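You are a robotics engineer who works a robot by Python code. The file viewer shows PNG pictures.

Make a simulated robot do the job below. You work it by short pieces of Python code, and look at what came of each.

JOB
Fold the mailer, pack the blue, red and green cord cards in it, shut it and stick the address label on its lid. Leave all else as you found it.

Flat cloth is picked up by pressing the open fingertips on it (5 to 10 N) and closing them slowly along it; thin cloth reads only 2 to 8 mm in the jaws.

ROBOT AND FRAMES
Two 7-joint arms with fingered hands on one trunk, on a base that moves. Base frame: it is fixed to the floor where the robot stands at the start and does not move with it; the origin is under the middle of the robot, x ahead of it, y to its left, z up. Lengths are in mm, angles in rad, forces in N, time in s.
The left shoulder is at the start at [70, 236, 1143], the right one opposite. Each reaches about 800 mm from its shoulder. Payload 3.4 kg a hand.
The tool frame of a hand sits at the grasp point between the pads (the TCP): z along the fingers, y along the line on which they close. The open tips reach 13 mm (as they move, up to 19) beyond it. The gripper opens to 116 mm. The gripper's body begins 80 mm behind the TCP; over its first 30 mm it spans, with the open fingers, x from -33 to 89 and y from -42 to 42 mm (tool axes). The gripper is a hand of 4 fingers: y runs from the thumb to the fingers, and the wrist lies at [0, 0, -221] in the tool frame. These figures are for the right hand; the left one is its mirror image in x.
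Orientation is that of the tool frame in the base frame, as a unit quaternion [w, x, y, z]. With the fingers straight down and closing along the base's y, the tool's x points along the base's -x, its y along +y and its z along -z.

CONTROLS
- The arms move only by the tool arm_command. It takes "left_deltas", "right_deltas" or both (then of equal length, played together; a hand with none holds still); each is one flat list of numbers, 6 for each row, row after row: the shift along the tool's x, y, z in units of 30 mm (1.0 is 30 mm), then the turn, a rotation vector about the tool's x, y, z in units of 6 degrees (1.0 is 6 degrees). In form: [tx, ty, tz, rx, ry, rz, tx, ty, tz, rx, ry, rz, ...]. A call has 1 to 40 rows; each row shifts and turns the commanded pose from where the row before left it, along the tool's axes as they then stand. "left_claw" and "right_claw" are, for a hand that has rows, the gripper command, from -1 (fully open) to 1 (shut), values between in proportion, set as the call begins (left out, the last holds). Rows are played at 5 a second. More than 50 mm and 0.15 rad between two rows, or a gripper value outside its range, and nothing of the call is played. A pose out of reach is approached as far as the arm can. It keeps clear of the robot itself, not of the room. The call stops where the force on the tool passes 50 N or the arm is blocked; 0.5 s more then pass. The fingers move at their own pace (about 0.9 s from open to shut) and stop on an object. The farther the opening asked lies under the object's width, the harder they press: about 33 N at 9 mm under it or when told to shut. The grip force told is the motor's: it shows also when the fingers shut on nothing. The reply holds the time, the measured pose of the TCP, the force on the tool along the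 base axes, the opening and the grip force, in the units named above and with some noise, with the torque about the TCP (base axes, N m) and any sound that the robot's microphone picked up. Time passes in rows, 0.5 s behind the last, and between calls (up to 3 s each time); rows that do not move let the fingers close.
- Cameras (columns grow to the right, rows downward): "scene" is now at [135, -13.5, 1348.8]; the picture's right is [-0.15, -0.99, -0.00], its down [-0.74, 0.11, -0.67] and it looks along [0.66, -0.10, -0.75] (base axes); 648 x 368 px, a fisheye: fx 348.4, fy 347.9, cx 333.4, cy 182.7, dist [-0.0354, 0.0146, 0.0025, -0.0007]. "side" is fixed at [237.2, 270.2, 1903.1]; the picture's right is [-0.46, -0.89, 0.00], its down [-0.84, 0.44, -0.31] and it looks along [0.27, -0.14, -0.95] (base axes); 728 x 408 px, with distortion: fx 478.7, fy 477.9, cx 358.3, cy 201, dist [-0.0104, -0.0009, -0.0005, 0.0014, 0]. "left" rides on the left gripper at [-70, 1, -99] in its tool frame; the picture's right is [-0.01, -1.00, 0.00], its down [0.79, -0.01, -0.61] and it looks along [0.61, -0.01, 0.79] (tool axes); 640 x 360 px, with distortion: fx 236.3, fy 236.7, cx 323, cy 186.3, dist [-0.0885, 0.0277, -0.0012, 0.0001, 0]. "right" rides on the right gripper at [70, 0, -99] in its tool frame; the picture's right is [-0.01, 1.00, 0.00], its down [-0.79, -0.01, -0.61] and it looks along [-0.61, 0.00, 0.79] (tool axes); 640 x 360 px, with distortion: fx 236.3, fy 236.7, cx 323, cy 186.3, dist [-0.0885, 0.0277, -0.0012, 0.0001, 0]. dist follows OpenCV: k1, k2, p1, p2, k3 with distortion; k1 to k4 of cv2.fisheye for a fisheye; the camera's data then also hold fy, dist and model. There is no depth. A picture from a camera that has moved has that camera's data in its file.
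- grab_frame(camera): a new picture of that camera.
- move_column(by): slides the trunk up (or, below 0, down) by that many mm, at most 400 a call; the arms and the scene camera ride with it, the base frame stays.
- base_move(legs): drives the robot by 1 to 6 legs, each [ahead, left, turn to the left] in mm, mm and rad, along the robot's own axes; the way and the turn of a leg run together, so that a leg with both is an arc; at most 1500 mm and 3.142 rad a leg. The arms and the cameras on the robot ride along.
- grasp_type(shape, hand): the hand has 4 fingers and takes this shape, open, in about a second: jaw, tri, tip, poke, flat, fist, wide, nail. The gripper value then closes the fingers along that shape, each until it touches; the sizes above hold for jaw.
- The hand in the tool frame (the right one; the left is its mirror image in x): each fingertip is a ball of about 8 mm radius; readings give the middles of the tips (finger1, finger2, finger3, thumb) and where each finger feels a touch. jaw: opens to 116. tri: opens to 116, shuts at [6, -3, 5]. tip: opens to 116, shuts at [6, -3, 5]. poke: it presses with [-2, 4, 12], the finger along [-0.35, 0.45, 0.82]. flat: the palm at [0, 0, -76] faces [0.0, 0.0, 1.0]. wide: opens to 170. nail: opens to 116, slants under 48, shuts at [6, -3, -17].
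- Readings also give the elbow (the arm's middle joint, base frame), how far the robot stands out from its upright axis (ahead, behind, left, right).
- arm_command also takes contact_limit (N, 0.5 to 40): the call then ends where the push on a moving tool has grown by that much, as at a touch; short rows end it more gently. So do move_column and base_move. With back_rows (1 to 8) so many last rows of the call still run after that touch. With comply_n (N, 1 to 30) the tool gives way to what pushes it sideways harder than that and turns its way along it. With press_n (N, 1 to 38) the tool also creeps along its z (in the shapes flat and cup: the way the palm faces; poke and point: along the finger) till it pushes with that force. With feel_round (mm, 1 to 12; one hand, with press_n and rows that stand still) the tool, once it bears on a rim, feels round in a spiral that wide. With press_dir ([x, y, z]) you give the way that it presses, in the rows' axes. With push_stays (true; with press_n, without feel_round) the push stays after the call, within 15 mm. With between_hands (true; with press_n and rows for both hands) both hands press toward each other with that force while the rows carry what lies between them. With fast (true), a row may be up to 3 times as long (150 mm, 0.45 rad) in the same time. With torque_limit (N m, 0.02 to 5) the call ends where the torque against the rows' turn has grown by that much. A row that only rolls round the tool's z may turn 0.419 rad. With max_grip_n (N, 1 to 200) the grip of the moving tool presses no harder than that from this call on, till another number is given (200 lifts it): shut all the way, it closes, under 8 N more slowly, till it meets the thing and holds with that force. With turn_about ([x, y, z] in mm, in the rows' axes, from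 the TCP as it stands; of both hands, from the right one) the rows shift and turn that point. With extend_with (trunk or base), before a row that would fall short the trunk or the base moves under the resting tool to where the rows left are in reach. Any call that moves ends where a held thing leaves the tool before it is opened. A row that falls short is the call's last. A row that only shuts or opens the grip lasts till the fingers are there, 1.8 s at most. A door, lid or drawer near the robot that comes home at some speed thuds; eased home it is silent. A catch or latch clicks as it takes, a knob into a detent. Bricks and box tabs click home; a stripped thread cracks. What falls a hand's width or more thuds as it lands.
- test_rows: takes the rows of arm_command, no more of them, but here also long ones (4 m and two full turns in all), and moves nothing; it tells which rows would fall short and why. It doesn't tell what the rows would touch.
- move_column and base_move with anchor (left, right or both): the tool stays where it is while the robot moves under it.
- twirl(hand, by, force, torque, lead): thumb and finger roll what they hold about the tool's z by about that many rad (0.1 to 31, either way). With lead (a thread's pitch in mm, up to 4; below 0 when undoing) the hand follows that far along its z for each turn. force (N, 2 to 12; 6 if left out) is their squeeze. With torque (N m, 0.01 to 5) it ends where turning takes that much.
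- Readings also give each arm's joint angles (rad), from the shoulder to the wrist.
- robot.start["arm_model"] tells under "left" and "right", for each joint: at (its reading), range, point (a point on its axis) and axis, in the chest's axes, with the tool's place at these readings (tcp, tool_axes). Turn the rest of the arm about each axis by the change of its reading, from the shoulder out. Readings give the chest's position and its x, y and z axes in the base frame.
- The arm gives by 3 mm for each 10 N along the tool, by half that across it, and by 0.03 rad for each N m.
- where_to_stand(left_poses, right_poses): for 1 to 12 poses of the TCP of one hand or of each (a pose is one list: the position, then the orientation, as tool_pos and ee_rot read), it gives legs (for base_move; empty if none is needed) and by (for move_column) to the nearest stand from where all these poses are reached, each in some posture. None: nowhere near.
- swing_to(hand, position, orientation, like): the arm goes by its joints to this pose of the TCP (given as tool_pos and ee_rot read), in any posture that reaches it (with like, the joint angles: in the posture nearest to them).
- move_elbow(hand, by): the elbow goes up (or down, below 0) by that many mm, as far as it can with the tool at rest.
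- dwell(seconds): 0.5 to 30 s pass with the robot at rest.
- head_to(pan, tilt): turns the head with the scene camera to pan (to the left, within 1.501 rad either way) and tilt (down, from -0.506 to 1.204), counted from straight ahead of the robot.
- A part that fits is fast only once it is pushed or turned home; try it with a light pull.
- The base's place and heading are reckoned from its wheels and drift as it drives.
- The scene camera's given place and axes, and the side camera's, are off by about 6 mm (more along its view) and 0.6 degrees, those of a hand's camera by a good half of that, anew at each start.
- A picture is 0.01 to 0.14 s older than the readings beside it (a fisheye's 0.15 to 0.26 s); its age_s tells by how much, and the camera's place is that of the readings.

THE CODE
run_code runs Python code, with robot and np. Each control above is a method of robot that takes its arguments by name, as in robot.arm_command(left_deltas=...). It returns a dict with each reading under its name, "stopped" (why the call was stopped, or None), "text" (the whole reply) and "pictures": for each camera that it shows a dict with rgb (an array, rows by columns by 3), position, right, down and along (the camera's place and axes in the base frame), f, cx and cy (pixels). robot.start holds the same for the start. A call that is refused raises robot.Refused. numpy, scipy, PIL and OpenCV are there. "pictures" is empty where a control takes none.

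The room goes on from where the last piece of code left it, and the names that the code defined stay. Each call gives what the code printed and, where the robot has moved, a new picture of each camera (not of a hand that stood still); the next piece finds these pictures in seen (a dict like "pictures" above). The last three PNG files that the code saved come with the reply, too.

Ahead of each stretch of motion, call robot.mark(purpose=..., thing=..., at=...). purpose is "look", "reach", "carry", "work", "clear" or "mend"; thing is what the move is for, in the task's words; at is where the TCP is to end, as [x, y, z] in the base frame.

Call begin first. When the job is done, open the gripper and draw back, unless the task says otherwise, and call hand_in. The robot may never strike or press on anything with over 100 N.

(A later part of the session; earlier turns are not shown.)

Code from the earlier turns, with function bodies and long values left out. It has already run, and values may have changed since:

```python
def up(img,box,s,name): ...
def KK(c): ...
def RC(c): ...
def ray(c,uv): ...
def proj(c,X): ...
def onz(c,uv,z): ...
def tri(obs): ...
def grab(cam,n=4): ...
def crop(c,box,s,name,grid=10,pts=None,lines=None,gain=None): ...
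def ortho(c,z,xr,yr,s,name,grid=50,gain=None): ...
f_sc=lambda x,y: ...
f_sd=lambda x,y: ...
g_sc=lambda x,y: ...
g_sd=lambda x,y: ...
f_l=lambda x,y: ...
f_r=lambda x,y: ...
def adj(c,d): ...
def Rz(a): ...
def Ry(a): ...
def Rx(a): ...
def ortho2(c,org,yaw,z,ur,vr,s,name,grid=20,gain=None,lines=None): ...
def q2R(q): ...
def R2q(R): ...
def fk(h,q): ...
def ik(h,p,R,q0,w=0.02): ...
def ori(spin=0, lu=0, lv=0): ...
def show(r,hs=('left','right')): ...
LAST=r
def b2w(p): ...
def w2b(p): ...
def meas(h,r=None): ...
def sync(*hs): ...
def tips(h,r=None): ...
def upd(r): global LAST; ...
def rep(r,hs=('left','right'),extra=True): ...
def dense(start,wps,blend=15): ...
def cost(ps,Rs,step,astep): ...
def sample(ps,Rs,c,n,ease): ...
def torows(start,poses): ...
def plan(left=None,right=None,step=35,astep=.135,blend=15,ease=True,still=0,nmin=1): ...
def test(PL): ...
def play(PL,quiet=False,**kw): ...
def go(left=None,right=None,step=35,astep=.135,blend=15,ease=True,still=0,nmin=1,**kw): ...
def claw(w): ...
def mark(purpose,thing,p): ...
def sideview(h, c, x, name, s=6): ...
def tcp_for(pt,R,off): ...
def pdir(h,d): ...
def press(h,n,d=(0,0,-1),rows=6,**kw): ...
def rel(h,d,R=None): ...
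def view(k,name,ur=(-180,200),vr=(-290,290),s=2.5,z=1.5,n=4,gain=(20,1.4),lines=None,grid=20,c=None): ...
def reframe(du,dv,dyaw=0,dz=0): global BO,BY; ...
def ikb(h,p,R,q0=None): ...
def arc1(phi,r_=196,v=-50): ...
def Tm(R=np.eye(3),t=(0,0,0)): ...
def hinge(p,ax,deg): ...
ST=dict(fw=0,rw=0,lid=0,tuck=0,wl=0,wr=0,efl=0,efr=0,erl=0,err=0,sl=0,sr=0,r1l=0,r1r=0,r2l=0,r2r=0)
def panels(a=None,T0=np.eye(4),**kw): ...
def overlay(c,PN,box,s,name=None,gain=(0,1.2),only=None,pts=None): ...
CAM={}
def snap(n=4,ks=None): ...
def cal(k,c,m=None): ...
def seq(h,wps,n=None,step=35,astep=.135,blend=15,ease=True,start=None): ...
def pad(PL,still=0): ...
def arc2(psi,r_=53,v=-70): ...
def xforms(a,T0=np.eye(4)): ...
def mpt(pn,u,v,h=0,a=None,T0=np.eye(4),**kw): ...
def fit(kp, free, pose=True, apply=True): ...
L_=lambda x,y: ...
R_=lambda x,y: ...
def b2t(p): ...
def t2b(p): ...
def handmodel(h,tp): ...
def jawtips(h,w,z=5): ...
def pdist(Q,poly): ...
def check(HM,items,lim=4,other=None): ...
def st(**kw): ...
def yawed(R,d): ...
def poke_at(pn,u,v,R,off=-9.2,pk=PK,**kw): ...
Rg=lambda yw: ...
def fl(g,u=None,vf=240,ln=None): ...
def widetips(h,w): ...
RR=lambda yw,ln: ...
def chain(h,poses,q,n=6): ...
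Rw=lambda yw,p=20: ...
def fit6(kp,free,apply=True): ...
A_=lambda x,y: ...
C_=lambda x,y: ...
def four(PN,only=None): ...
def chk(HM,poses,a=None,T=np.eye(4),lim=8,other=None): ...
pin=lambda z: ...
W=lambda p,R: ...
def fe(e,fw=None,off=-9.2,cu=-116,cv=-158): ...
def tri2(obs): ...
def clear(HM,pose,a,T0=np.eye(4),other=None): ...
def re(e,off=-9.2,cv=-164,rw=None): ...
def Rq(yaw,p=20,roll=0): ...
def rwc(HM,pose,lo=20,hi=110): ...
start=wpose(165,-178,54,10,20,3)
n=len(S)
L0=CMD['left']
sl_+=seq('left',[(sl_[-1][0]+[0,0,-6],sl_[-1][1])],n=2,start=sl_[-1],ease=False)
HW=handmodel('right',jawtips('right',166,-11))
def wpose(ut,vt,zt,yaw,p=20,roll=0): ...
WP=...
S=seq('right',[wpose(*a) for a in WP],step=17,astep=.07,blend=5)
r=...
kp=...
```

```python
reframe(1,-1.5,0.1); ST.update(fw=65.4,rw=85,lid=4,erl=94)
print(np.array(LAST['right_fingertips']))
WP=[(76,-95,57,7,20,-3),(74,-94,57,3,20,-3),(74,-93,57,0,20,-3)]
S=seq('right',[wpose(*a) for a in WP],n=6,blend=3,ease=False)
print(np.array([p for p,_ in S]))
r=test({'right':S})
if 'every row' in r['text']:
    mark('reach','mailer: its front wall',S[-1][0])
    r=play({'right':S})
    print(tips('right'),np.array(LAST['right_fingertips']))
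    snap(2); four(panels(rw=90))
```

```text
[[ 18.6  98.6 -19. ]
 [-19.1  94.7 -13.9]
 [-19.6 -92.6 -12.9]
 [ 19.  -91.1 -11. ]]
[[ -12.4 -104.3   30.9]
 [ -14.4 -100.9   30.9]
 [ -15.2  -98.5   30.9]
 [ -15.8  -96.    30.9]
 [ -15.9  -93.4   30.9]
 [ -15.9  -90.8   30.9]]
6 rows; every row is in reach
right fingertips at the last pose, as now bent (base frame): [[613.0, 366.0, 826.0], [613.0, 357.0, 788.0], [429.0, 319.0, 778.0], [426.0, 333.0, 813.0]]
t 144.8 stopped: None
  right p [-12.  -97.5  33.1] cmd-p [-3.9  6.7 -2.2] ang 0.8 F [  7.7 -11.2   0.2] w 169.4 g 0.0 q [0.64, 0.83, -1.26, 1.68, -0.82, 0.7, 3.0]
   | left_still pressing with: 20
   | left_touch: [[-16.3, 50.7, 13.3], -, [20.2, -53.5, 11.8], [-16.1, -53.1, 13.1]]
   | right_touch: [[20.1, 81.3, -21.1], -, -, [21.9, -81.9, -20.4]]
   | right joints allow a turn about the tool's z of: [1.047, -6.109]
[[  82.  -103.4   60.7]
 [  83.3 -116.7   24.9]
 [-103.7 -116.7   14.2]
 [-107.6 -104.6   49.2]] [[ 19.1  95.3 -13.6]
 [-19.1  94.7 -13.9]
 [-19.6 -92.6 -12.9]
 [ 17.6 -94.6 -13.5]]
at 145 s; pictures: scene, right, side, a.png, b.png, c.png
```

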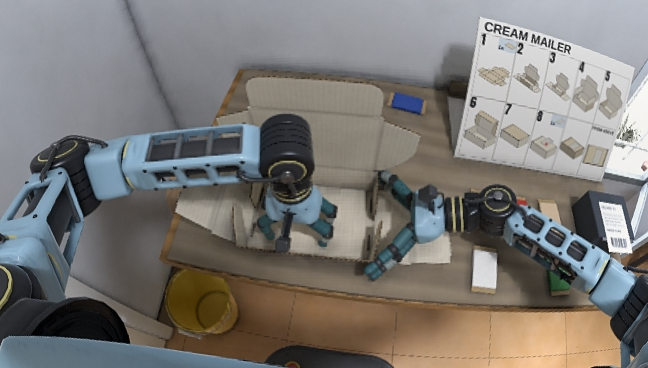

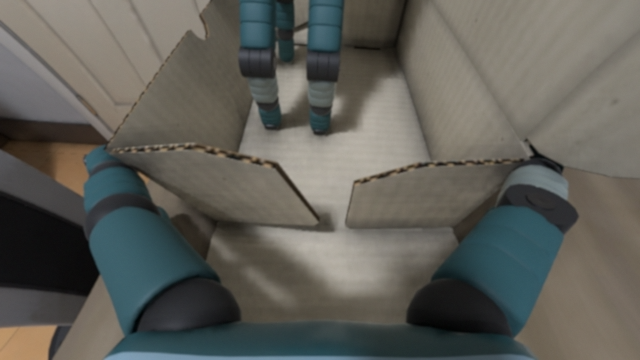

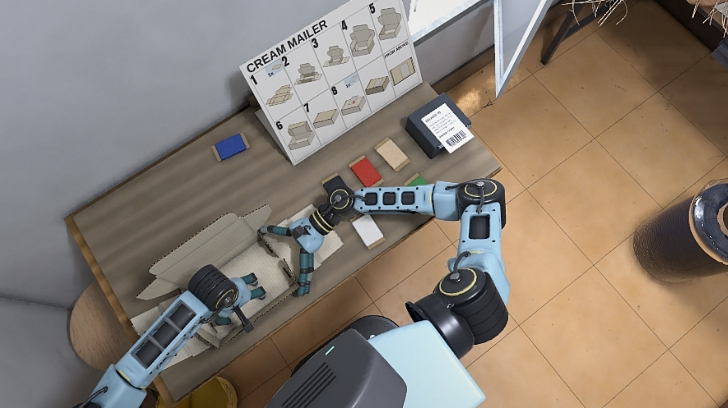

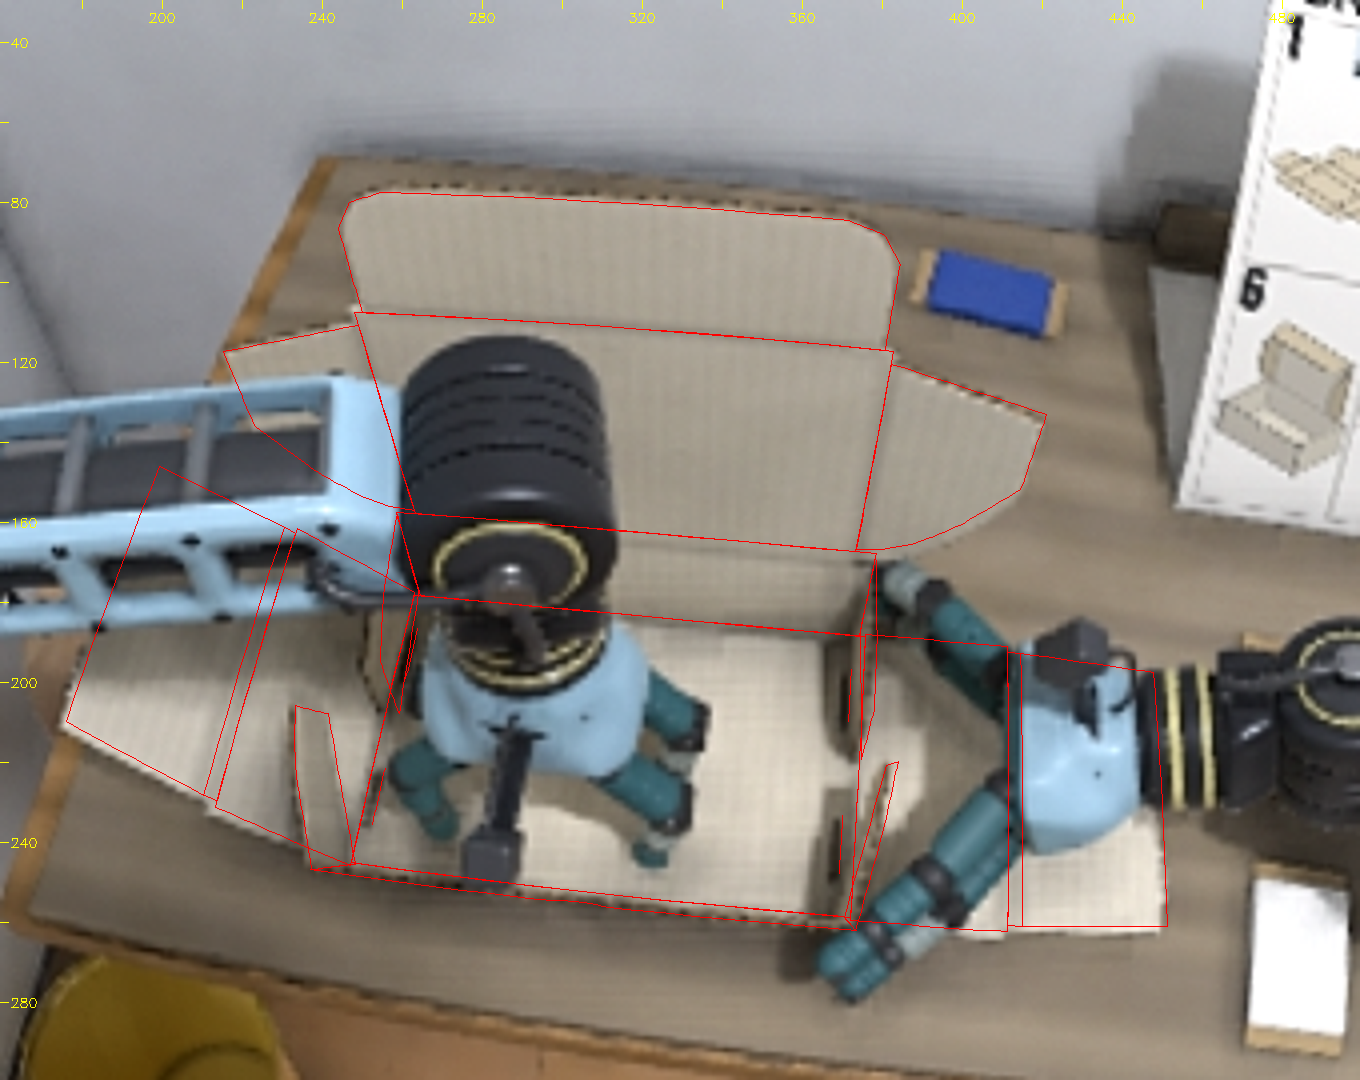

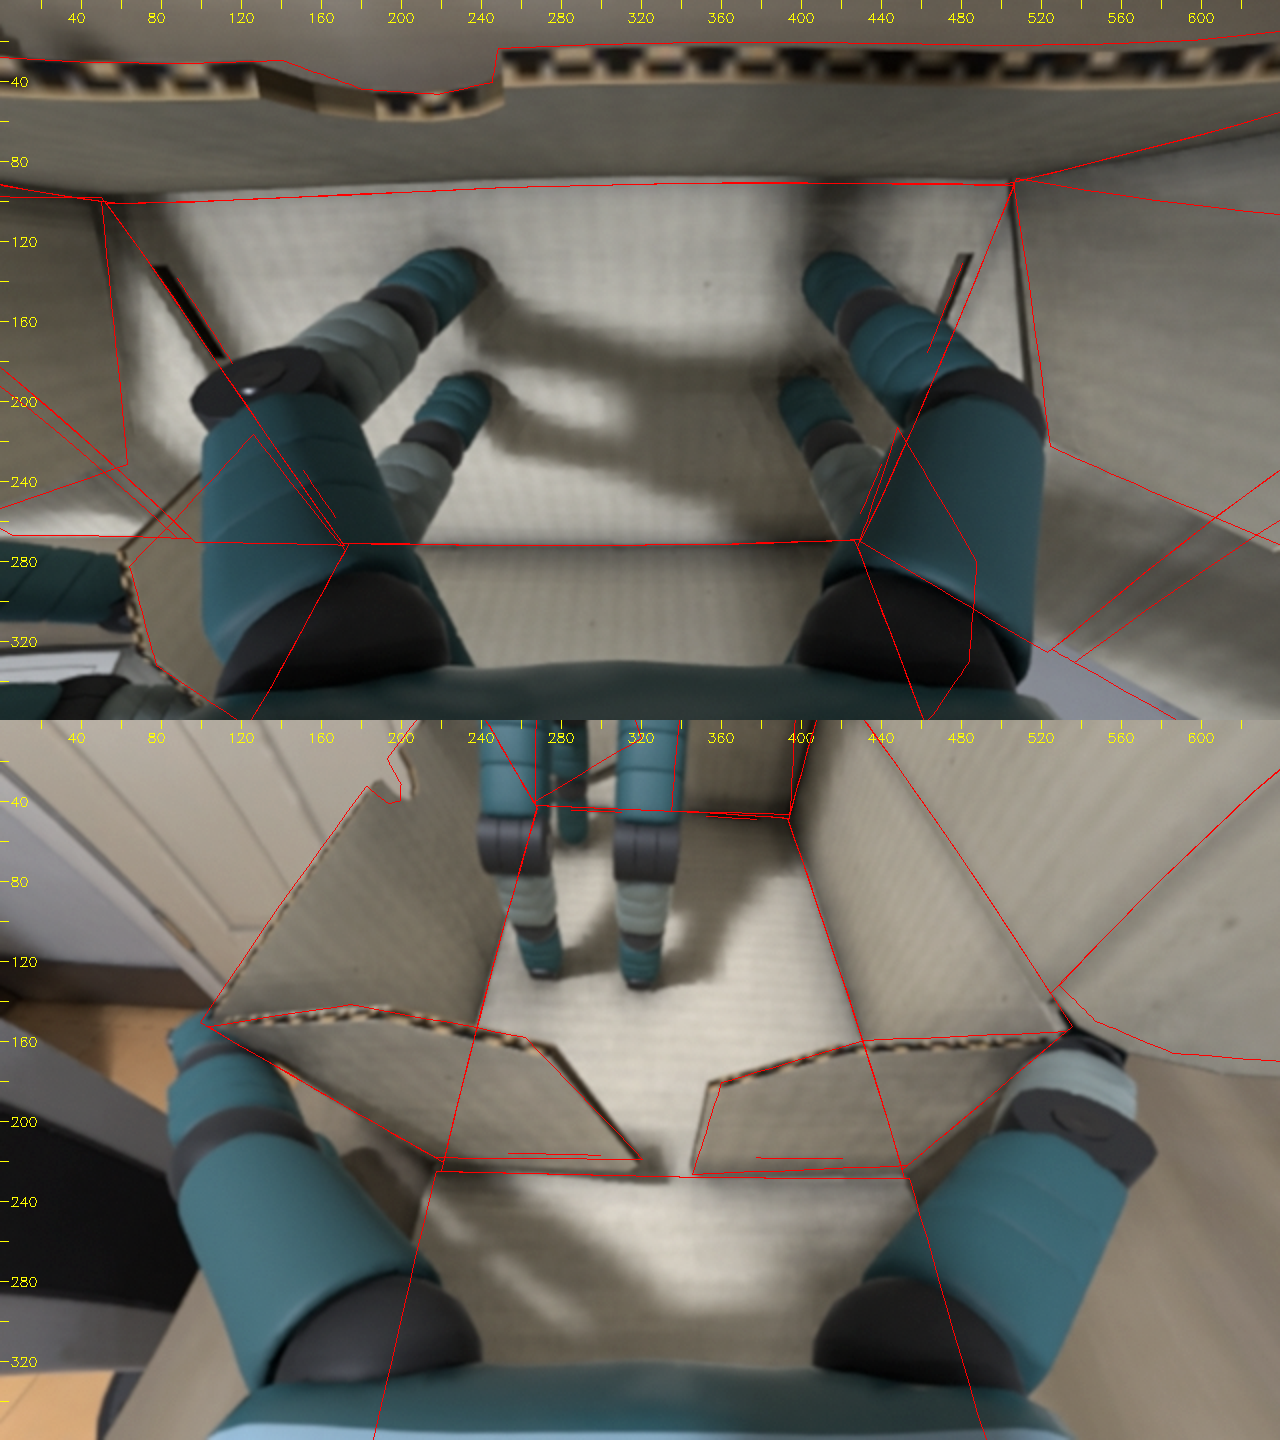

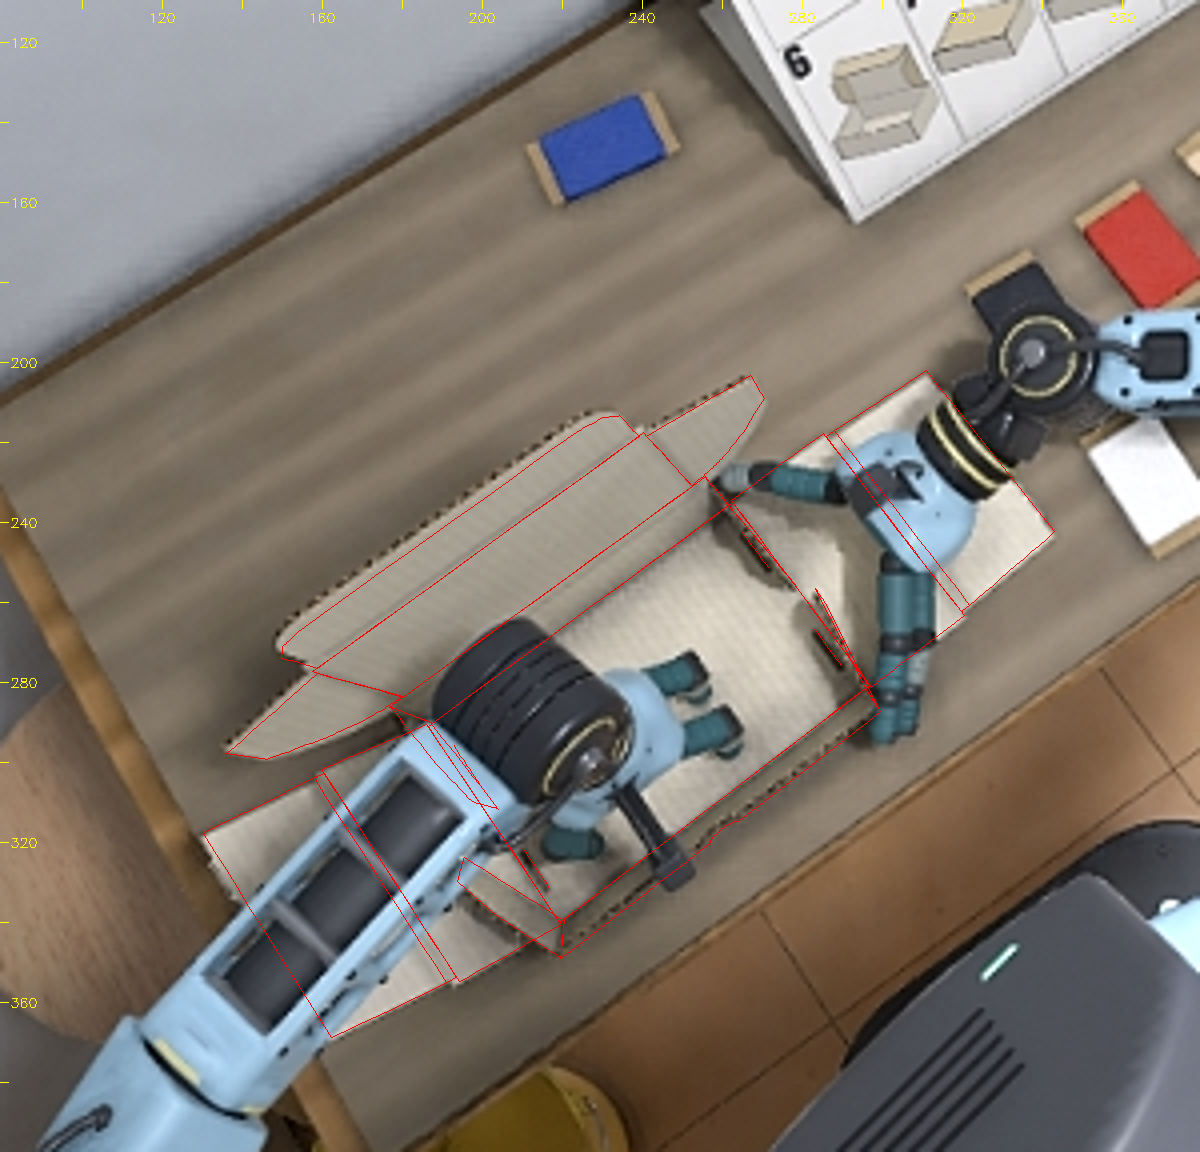

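```python
clw=lambda w:float(np.clip(1-2*w/170,-1,1))
S=seq('right',[((-6,-99,31.5),Rq(0,20,-3))],n=3,ease=False)
mark('work','mailer: hold its front and rear walls upright',S[-1][0])
r=play({'right':S+S[-1:]},right_claw=clw(148),max_grip_n=6)
print(tips('right'),np.array(LAST['right_fingertips']))
snap(2); four(panels(rw=88,fw=85))
```

```text
t 146.2 stopped: None
  right p [ -5.8 -99.7  32.1] cmd-p [-0.2  0.7 -0.6] ang 0.3 F [ 1.1 -3.7  1.2] w 156.5 g 5.7 q [0.69, 0.82, -1.29, 1.65, -0.78, 0.73, 2.98]
   | left_still pressing with: 20
   | left_touch: [[-18.9, 55.8, 12.1], [18.1, 53.1, 12.0], [16.4, -54.5, 12.0], [-19.4, -53.3, 12.0]]
   | right_touch: [[20.3, 76.7, -18.0], [-17.3, 75.0, -4.1], [-16.8, -73.1, 0.2], [20.4, -76.4, -15.1]]
   | right joints allow a turn about the tool's z of: [1.047, -6.109]
[[  83.1 -101.3   57.8]
 [  77.5 -109.3   20.1]
 [ -83.4 -110.9   11. ]
 [ -94.4 -103.4   48.5]] [[ 18.5  90.1 -10.5]
 [-19.3  82.3  -5. ]
 [-19.2 -78.8  -3.1]
 [ 19.2 -87.7  -8.9]]
at 146 s; pictures: scene, right, side, a.png, b.png, c.png
```

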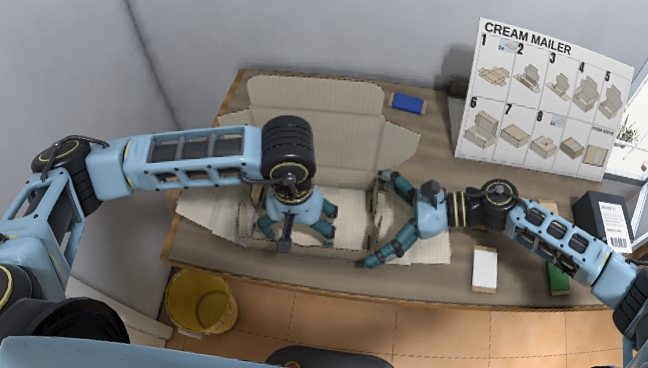

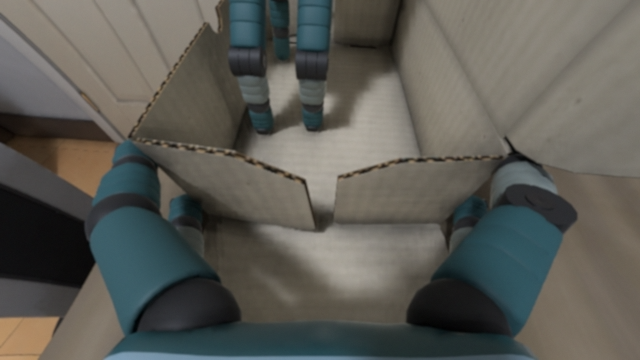

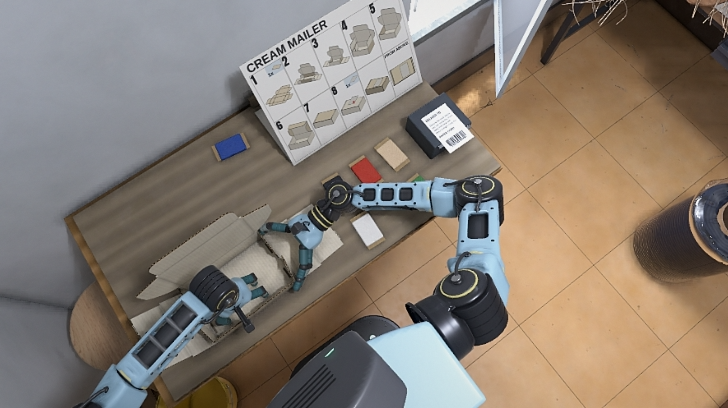

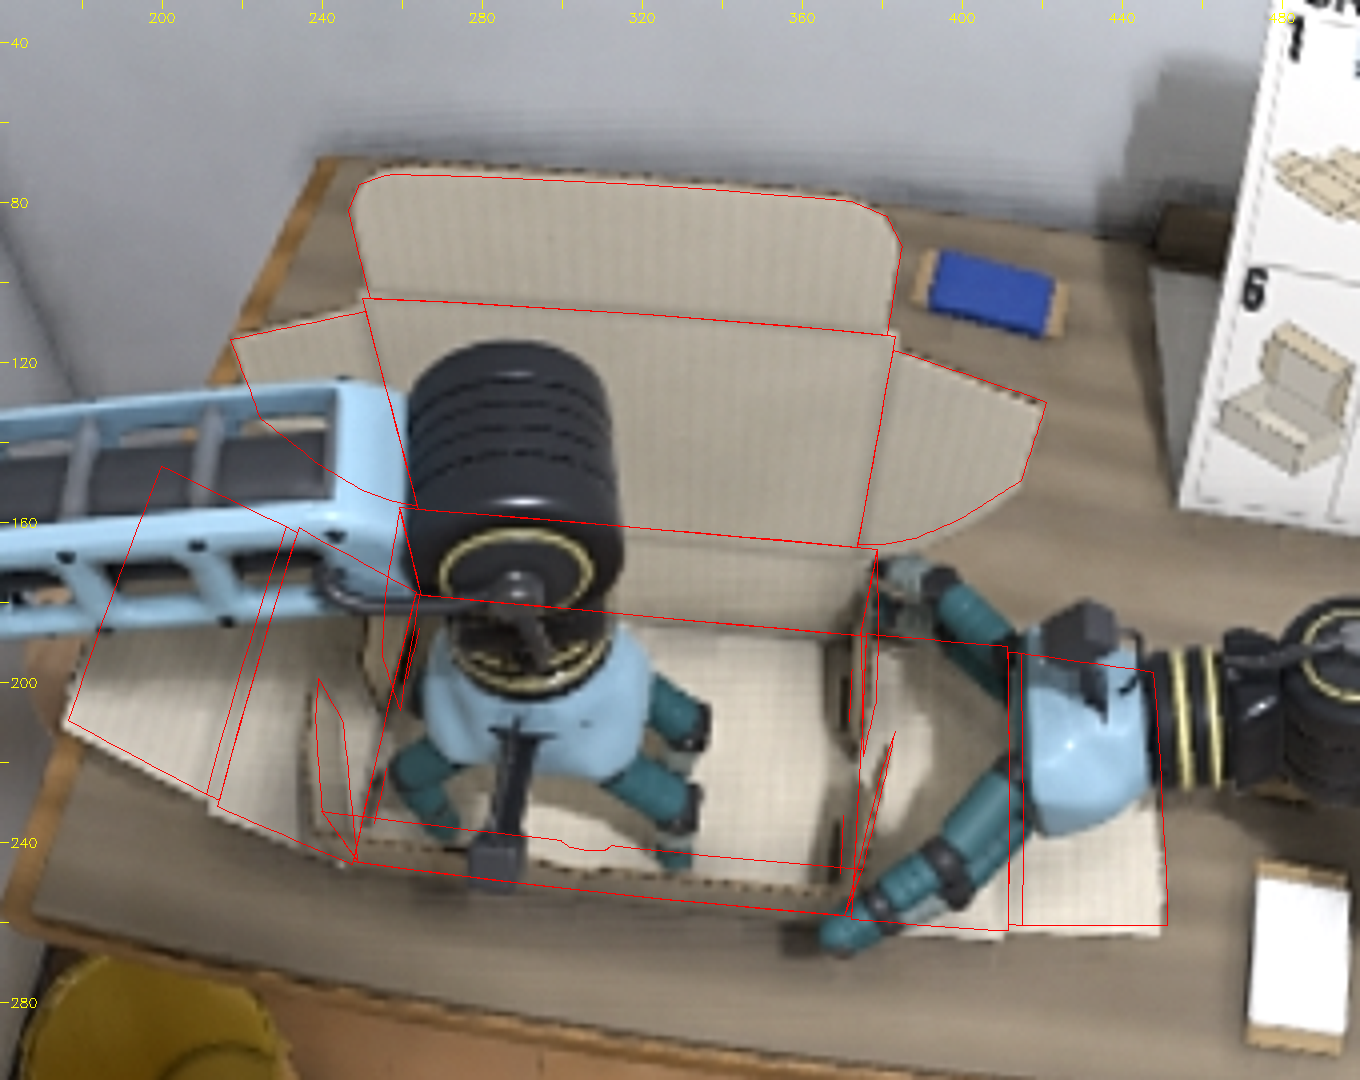

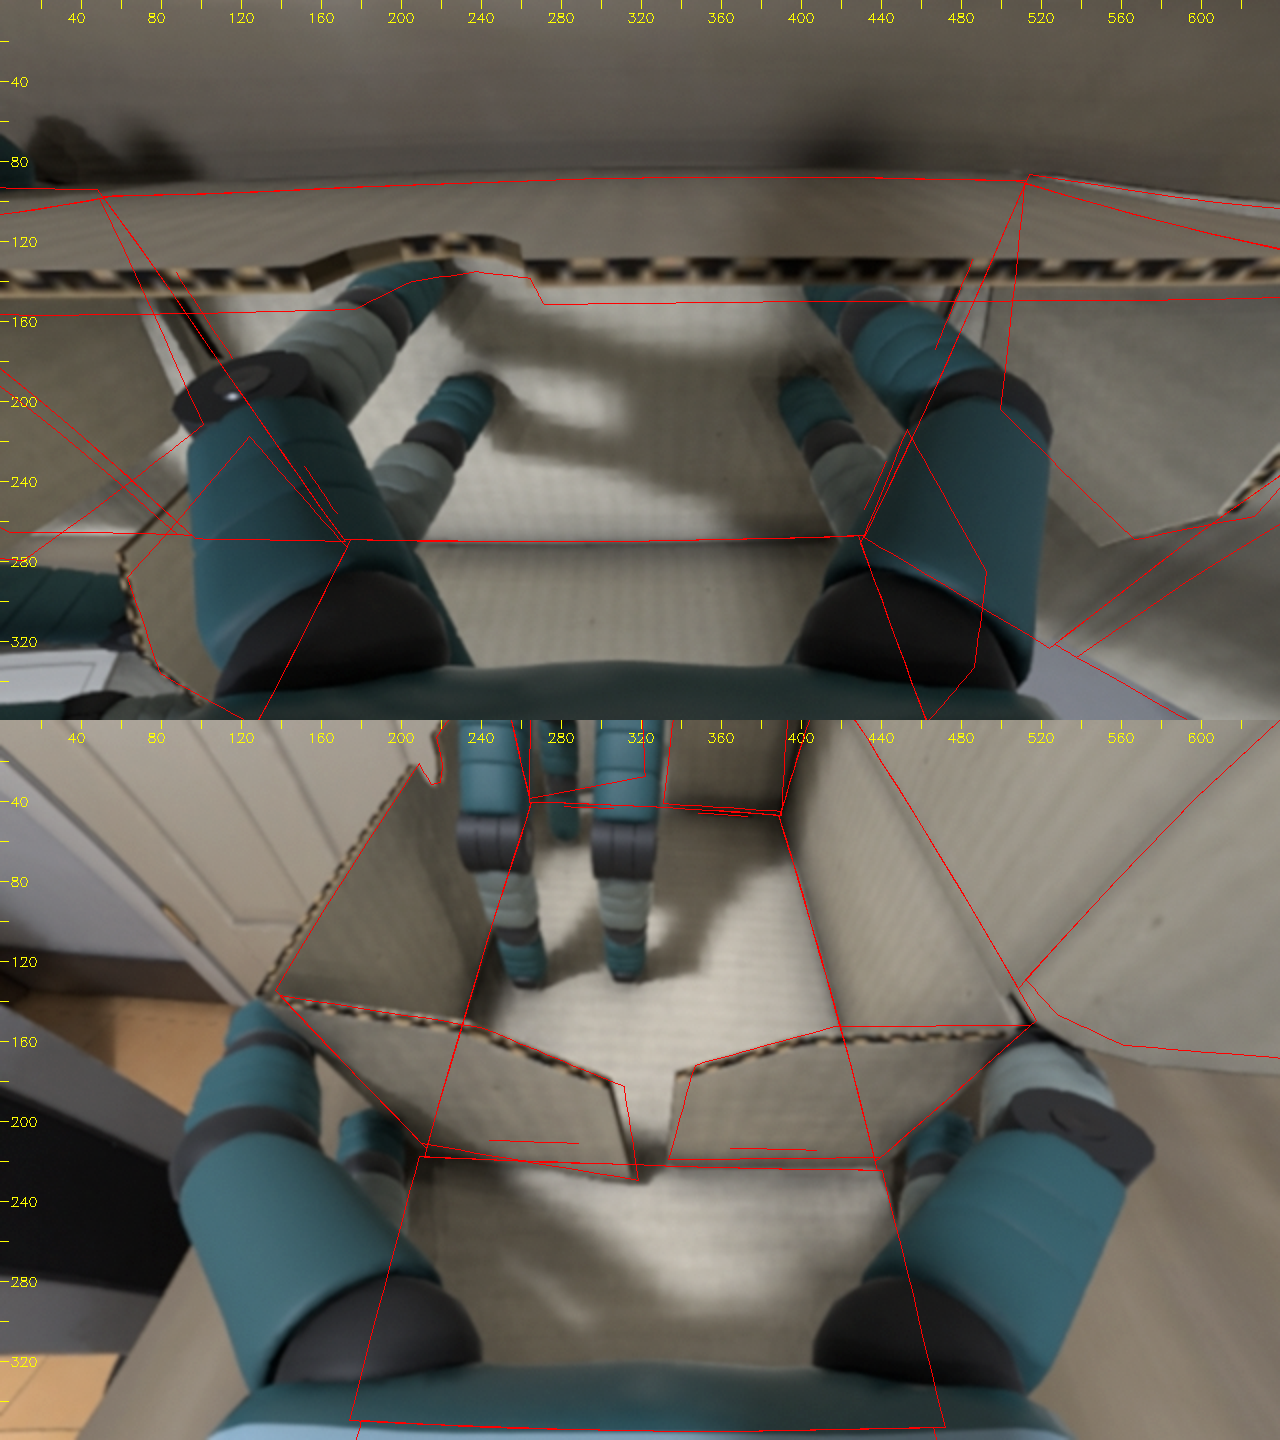

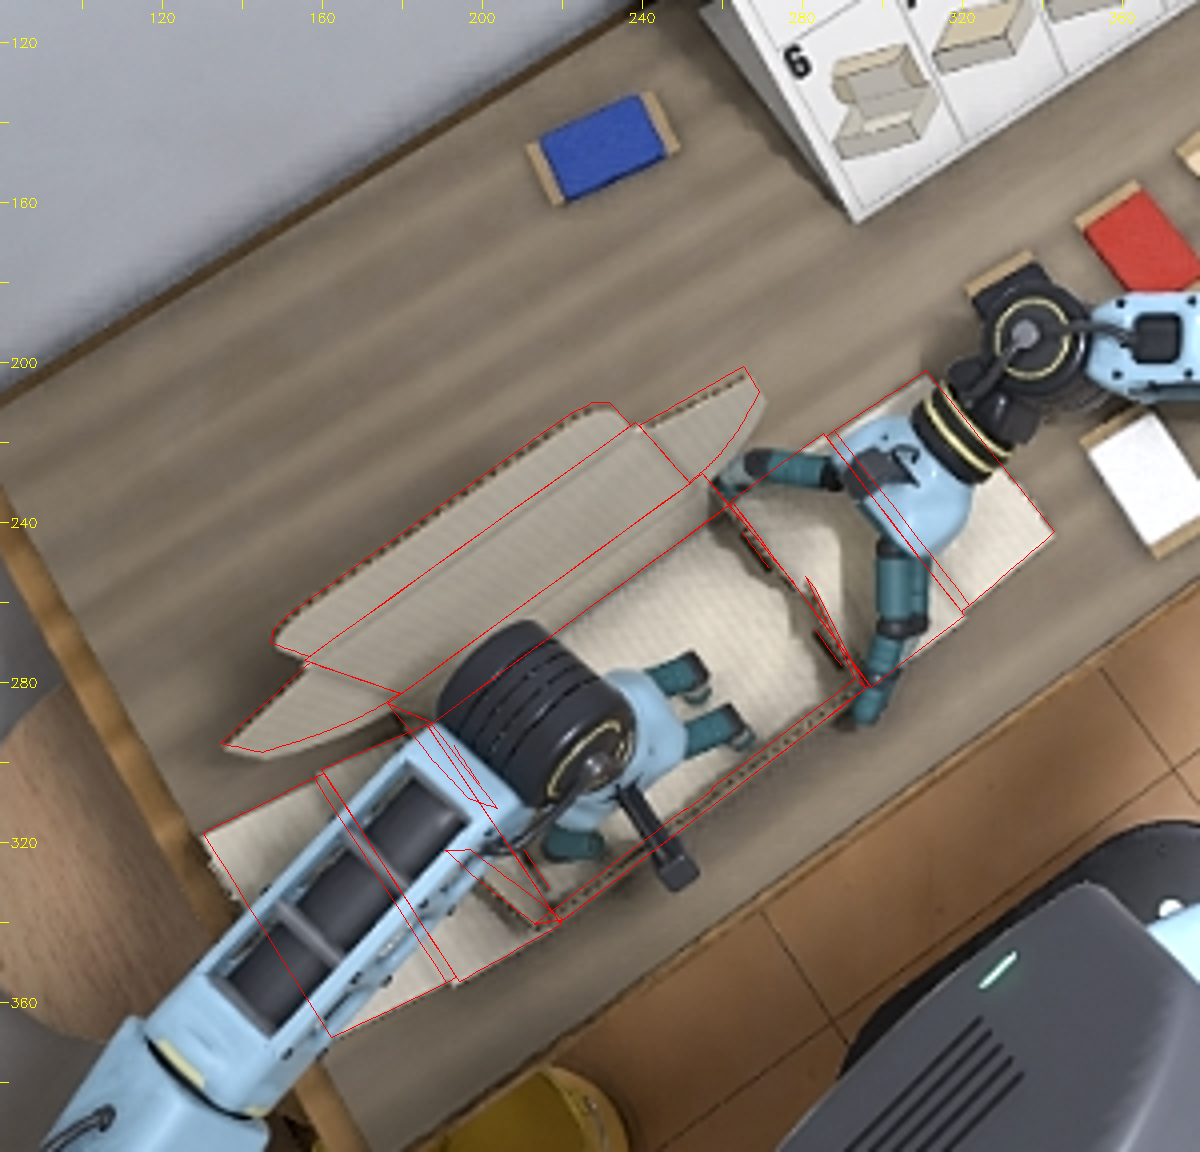

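```python
crop(CAM['right'],(90,10,570,270),3,'a.png',grid=20,gain=(10,1.3))
crop(CAM['left'],(0,60,640,330),2,'b.png',grid=20,gain=(10,1.5))
```

```text
at 146 s; pictures: a.png, b.png
```

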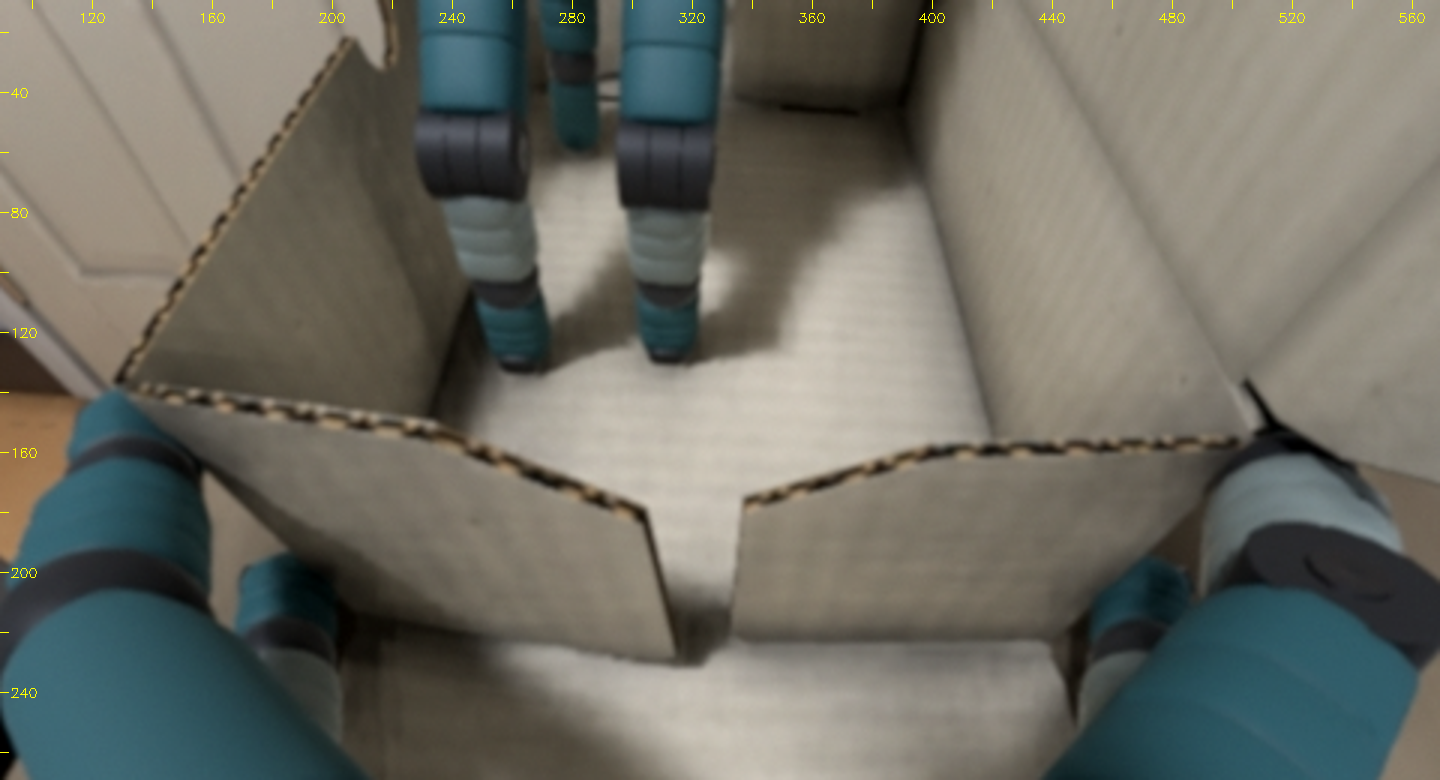

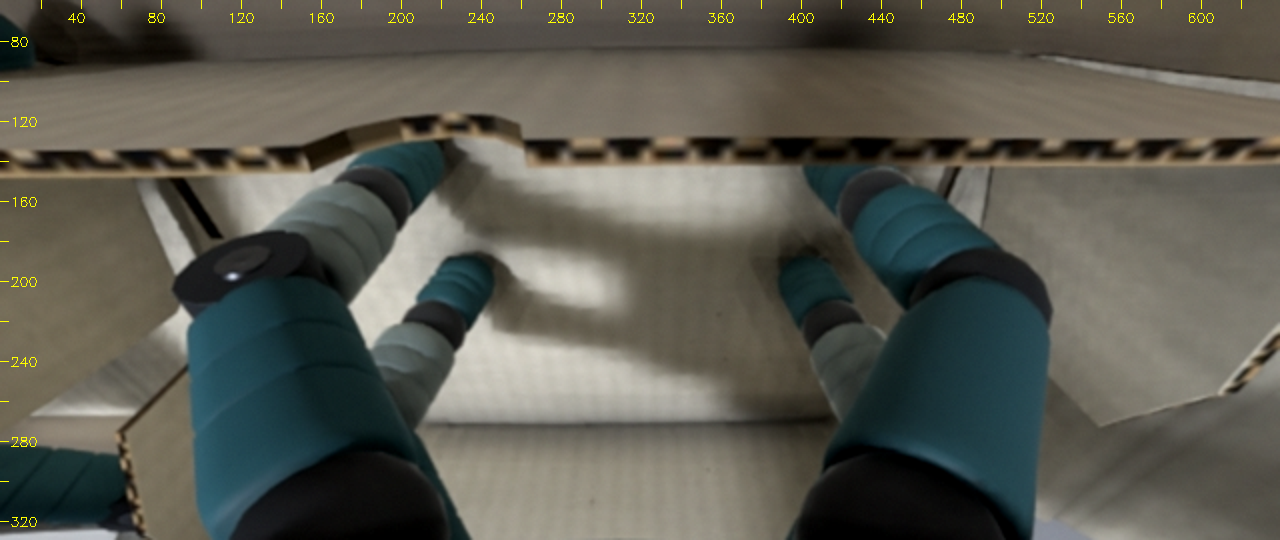

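```python
R3=lambda x,y:('right',(90+x/3-.5,10+y/3-.5)); L2=lambda x,y:('left',(x/2-.5,60+y/2-.5))
ST.update(fw=84,rw=90)
kp=[R3(121,381)+('fw',-140.5,-107.5),R3(347,39)+('fw',-140.5,-10),R3(432,428)+('efr',-136.5,-150),R3(645,516)+('efr',-123,-175.5),R3(679,660)+('efr',-75,-175.5),R3(745,504)+('err',123,-175.5),R3(940,451)+('err',136.5,-150),R3(731,638)+('err',75,-175.5),R3(1243,440)+('err',139,-107.5),R3(905,108)+('base',71.5,107.5),R3(1045,644)+('base',71.5,-110.5)]
x=fit(kp,['fw','rw','efr','err'],apply=False)
kp+=[L2(526,152)+('fw',-140.5,10),L2(308,160)+('fw',-140.5,-10),L2(1101,427)+('efl',-75,175.5),L2(1226,392)+('efl',-123,175.5),C_(1051,536)+('r2r',-66,-254.5),C_(924,375)+('r2r',66,-254.5),C_(201,836)+('r2l',66,254.5),A_(60,720)+('r2l',-66,254.5),C_(747,368)+('wr',252,-160),C_(223,742)+('wl',252,160)]
x=fit(kp,['fw','rw','efr','err','efl','sl','lid'],apply=False)
```

```text
pose [ 0.5 -0.9 -0.3] {'fw': 82.9, 'rw': 92.1, 'efr': 79.8, 'err': 87.7} res [0.4 0.5 0.8 0.2 0.8 0.5 0.6 0.4 1.1 2.8 1.2]
pose [ 0.2 -1.  -0.1] {'fw': 82.6, 'rw': 92.2, 'efr': 79.8, 'err': 87.8, 'efl': 60.4, 'sl': 40.2, 'lid': -1.9} res [ 0.2  0.5  1.1  0.1  0.8  0.5  0.6  0.4  1.2  2.9  1.1  0.9  3.3 43.8  3.2  1.3  1.2  0.1  1.3  0.2  0.2]
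at 146 s; pictures: none, as the robot has not moved
```

```python
x=fit(kp[:13]+kp[15:],['fw','rw','efr','err','sl','lid']); ST['efl']=70
S=seq('right',[rel('right',(5,-1.5,0))],n=2,ease=False)
r=play({'right':S+S[-1:]*2},max_grip_n=7)
print(tips('right'),np.array(LAST['right_fingertips']))
snap(2)
overlay(CAM['right'],panels(rw=89,fw=87),(90,10,570,270),3,'a.png',gain=(10,1.3))
```

```text
pose [ 0.3 -1.  -0.1] {'fw': 82.5, 'rw': 92.2, 'efr': 79.8, 'err': 87.8, 'sl': 40.2, 'lid': -2.0} res [0.3 0.5 1.2 0.1 0.9 0.4 0.6 0.3 1.2 2.8 1.1 0.9 3.3 1.3 1.2 0.1 1.3 0.2 0.2]
t 147.9 stopped: None
  right p [  -0.9 -100.8   33.5] cmd-p [-0.2  1.3 -2. ] ang 0.5 F [-1.6 -3.6  1.5] w 152.7 g 4.8 q [0.7, 0.81, -1.29, 1.62, -0.78, 0.74, 2.97]
   | left_mean force: [-3.46, 1.62, 20.18]
   | left_still pressing with: 20
   | left_touch: [-, [16.8, 52.9, 13.4], [16.9, -51.3, 12.6], [-20.5, -52.5, 12.9]]
   | right_mean force: [-0.63, -3.75, 1.77]
   | right_touch: [[20.4, 75.0, -16.4], [-17.6, 72.4, -4.3], [-17.3, -75.4, 0.8], [20.6, -73.3, -12.1]]
   | right joints allow a turn about the tool's z of: [1.047, -6.109]
[[  84.6  -99.5   58.1]
 [  78.9 -108.9   21.4]
 [ -78.4 -112.4   12.4]
 [ -86.6 -103.1   48.2]] [[ 18.4  86.7  -7.8]
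 [-18.9  78.8  -3.8]
 [-19.2 -78.8  -3.1]
 [ 18.1 -84.8  -6.8]]
at 148 s; pictures: scene, right, side, a.png
```

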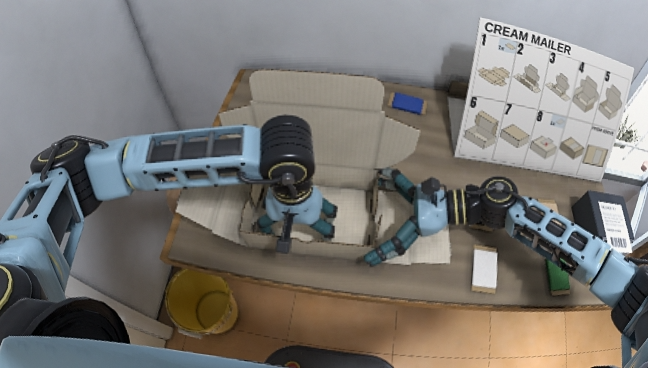

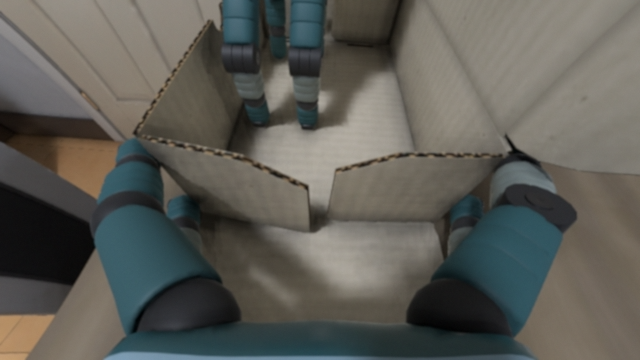

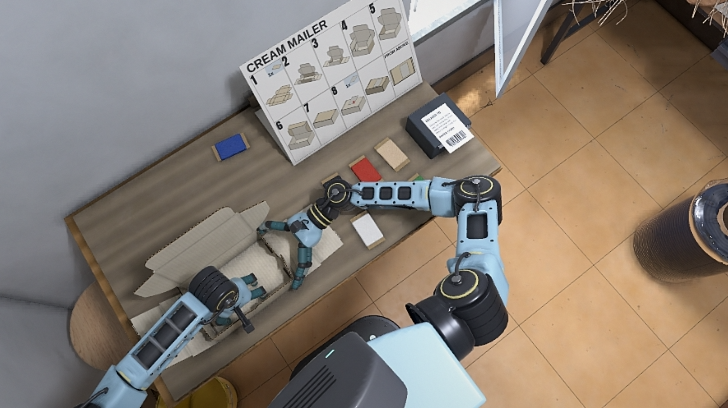

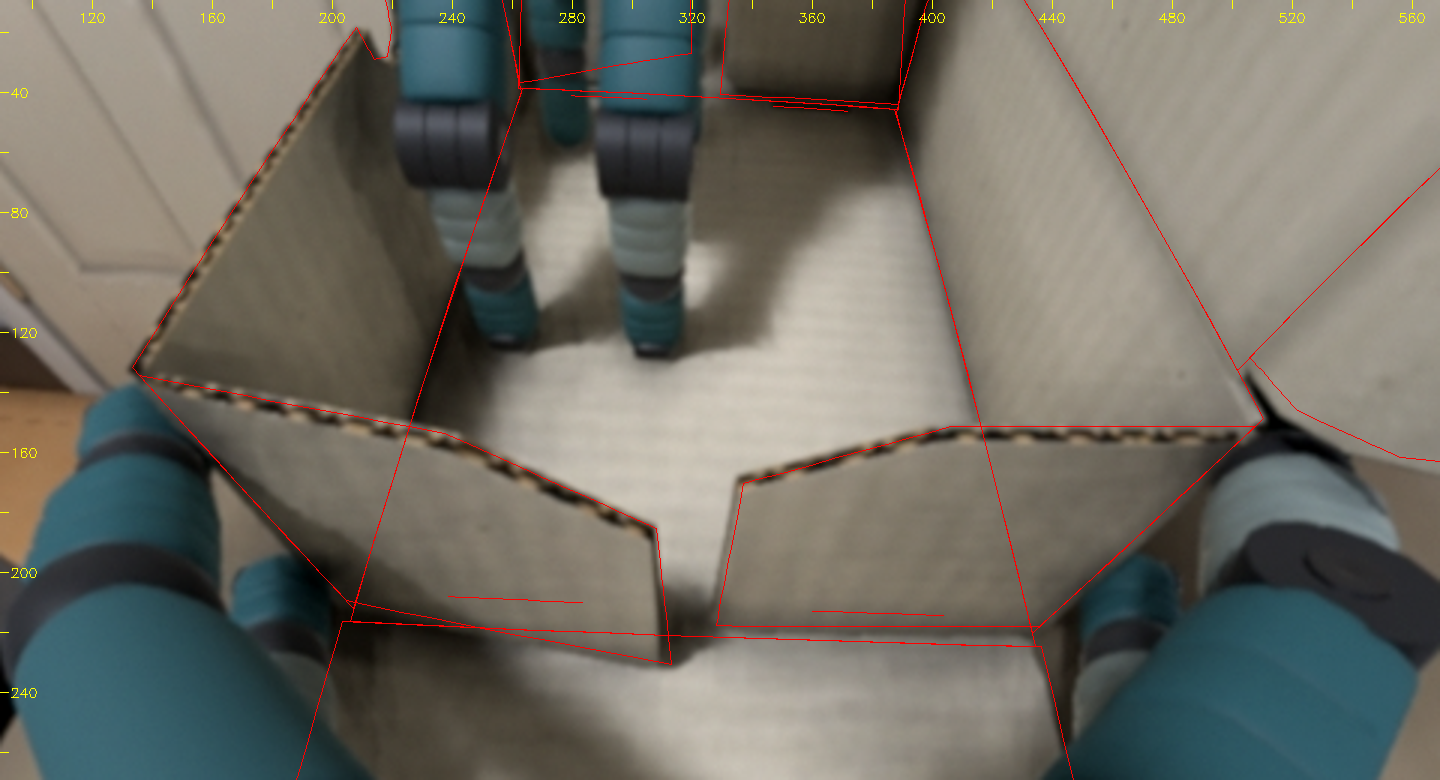

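```python
S=seq('right',[rel('right',(-0.5,8,0))],n=3,ease=False)
r=play({'right':S+S[-1:]*1},right_claw=clw(153),max_grip_n=7)
print(tips('right'),np.array(LAST['right_fingertips']))
snap(2,['right'])
overlay(CAM['right'],panels(rw=89,fw=88),(90,10,570,270),3,'a.png',gain=(10,1.3))
```

```text
t 149.3 stopped: None
  right p [ -0.5 -94.2  34.1] cmd-p [-1.1  2.6 -2.6] ang 0.2 F [  0.1 -10.5   0. ] w 153.4 g 2.2 q [0.7, 0.8, -1.29, 1.62, -0.78, 0.73, 2.98]
   | left_still pressing with: 20
   | left_touch: [-, [16.5, 50.3, 13.7], [15.8, -53.5, 13.6], [-21.6, -53.8, 12.0]]
   | right_touch: [[21.1, 76.3, -19.6], [-16.2, 73.3, -6.1], [-18.0, -74.1, -3.3], [20.0, -70.8, -17.5]]
   | right joints allow a turn about the tool's z of: [1.047, -6.109]
[[  87.7  -95.6   60. ]
 [  80.5 -103.1   21.3]
 [ -79.6 -105.    13.7]
 [ -86.6  -96.9   49.7]] [[ 18.9  89.3 -10.3]
 [-19.6  80.   -4.1]
 [-18.4 -80.3  -3.1]
 [ 18.5 -85.3  -7.8]]
at 149 s; pictures: scene, right, side, a.png
```

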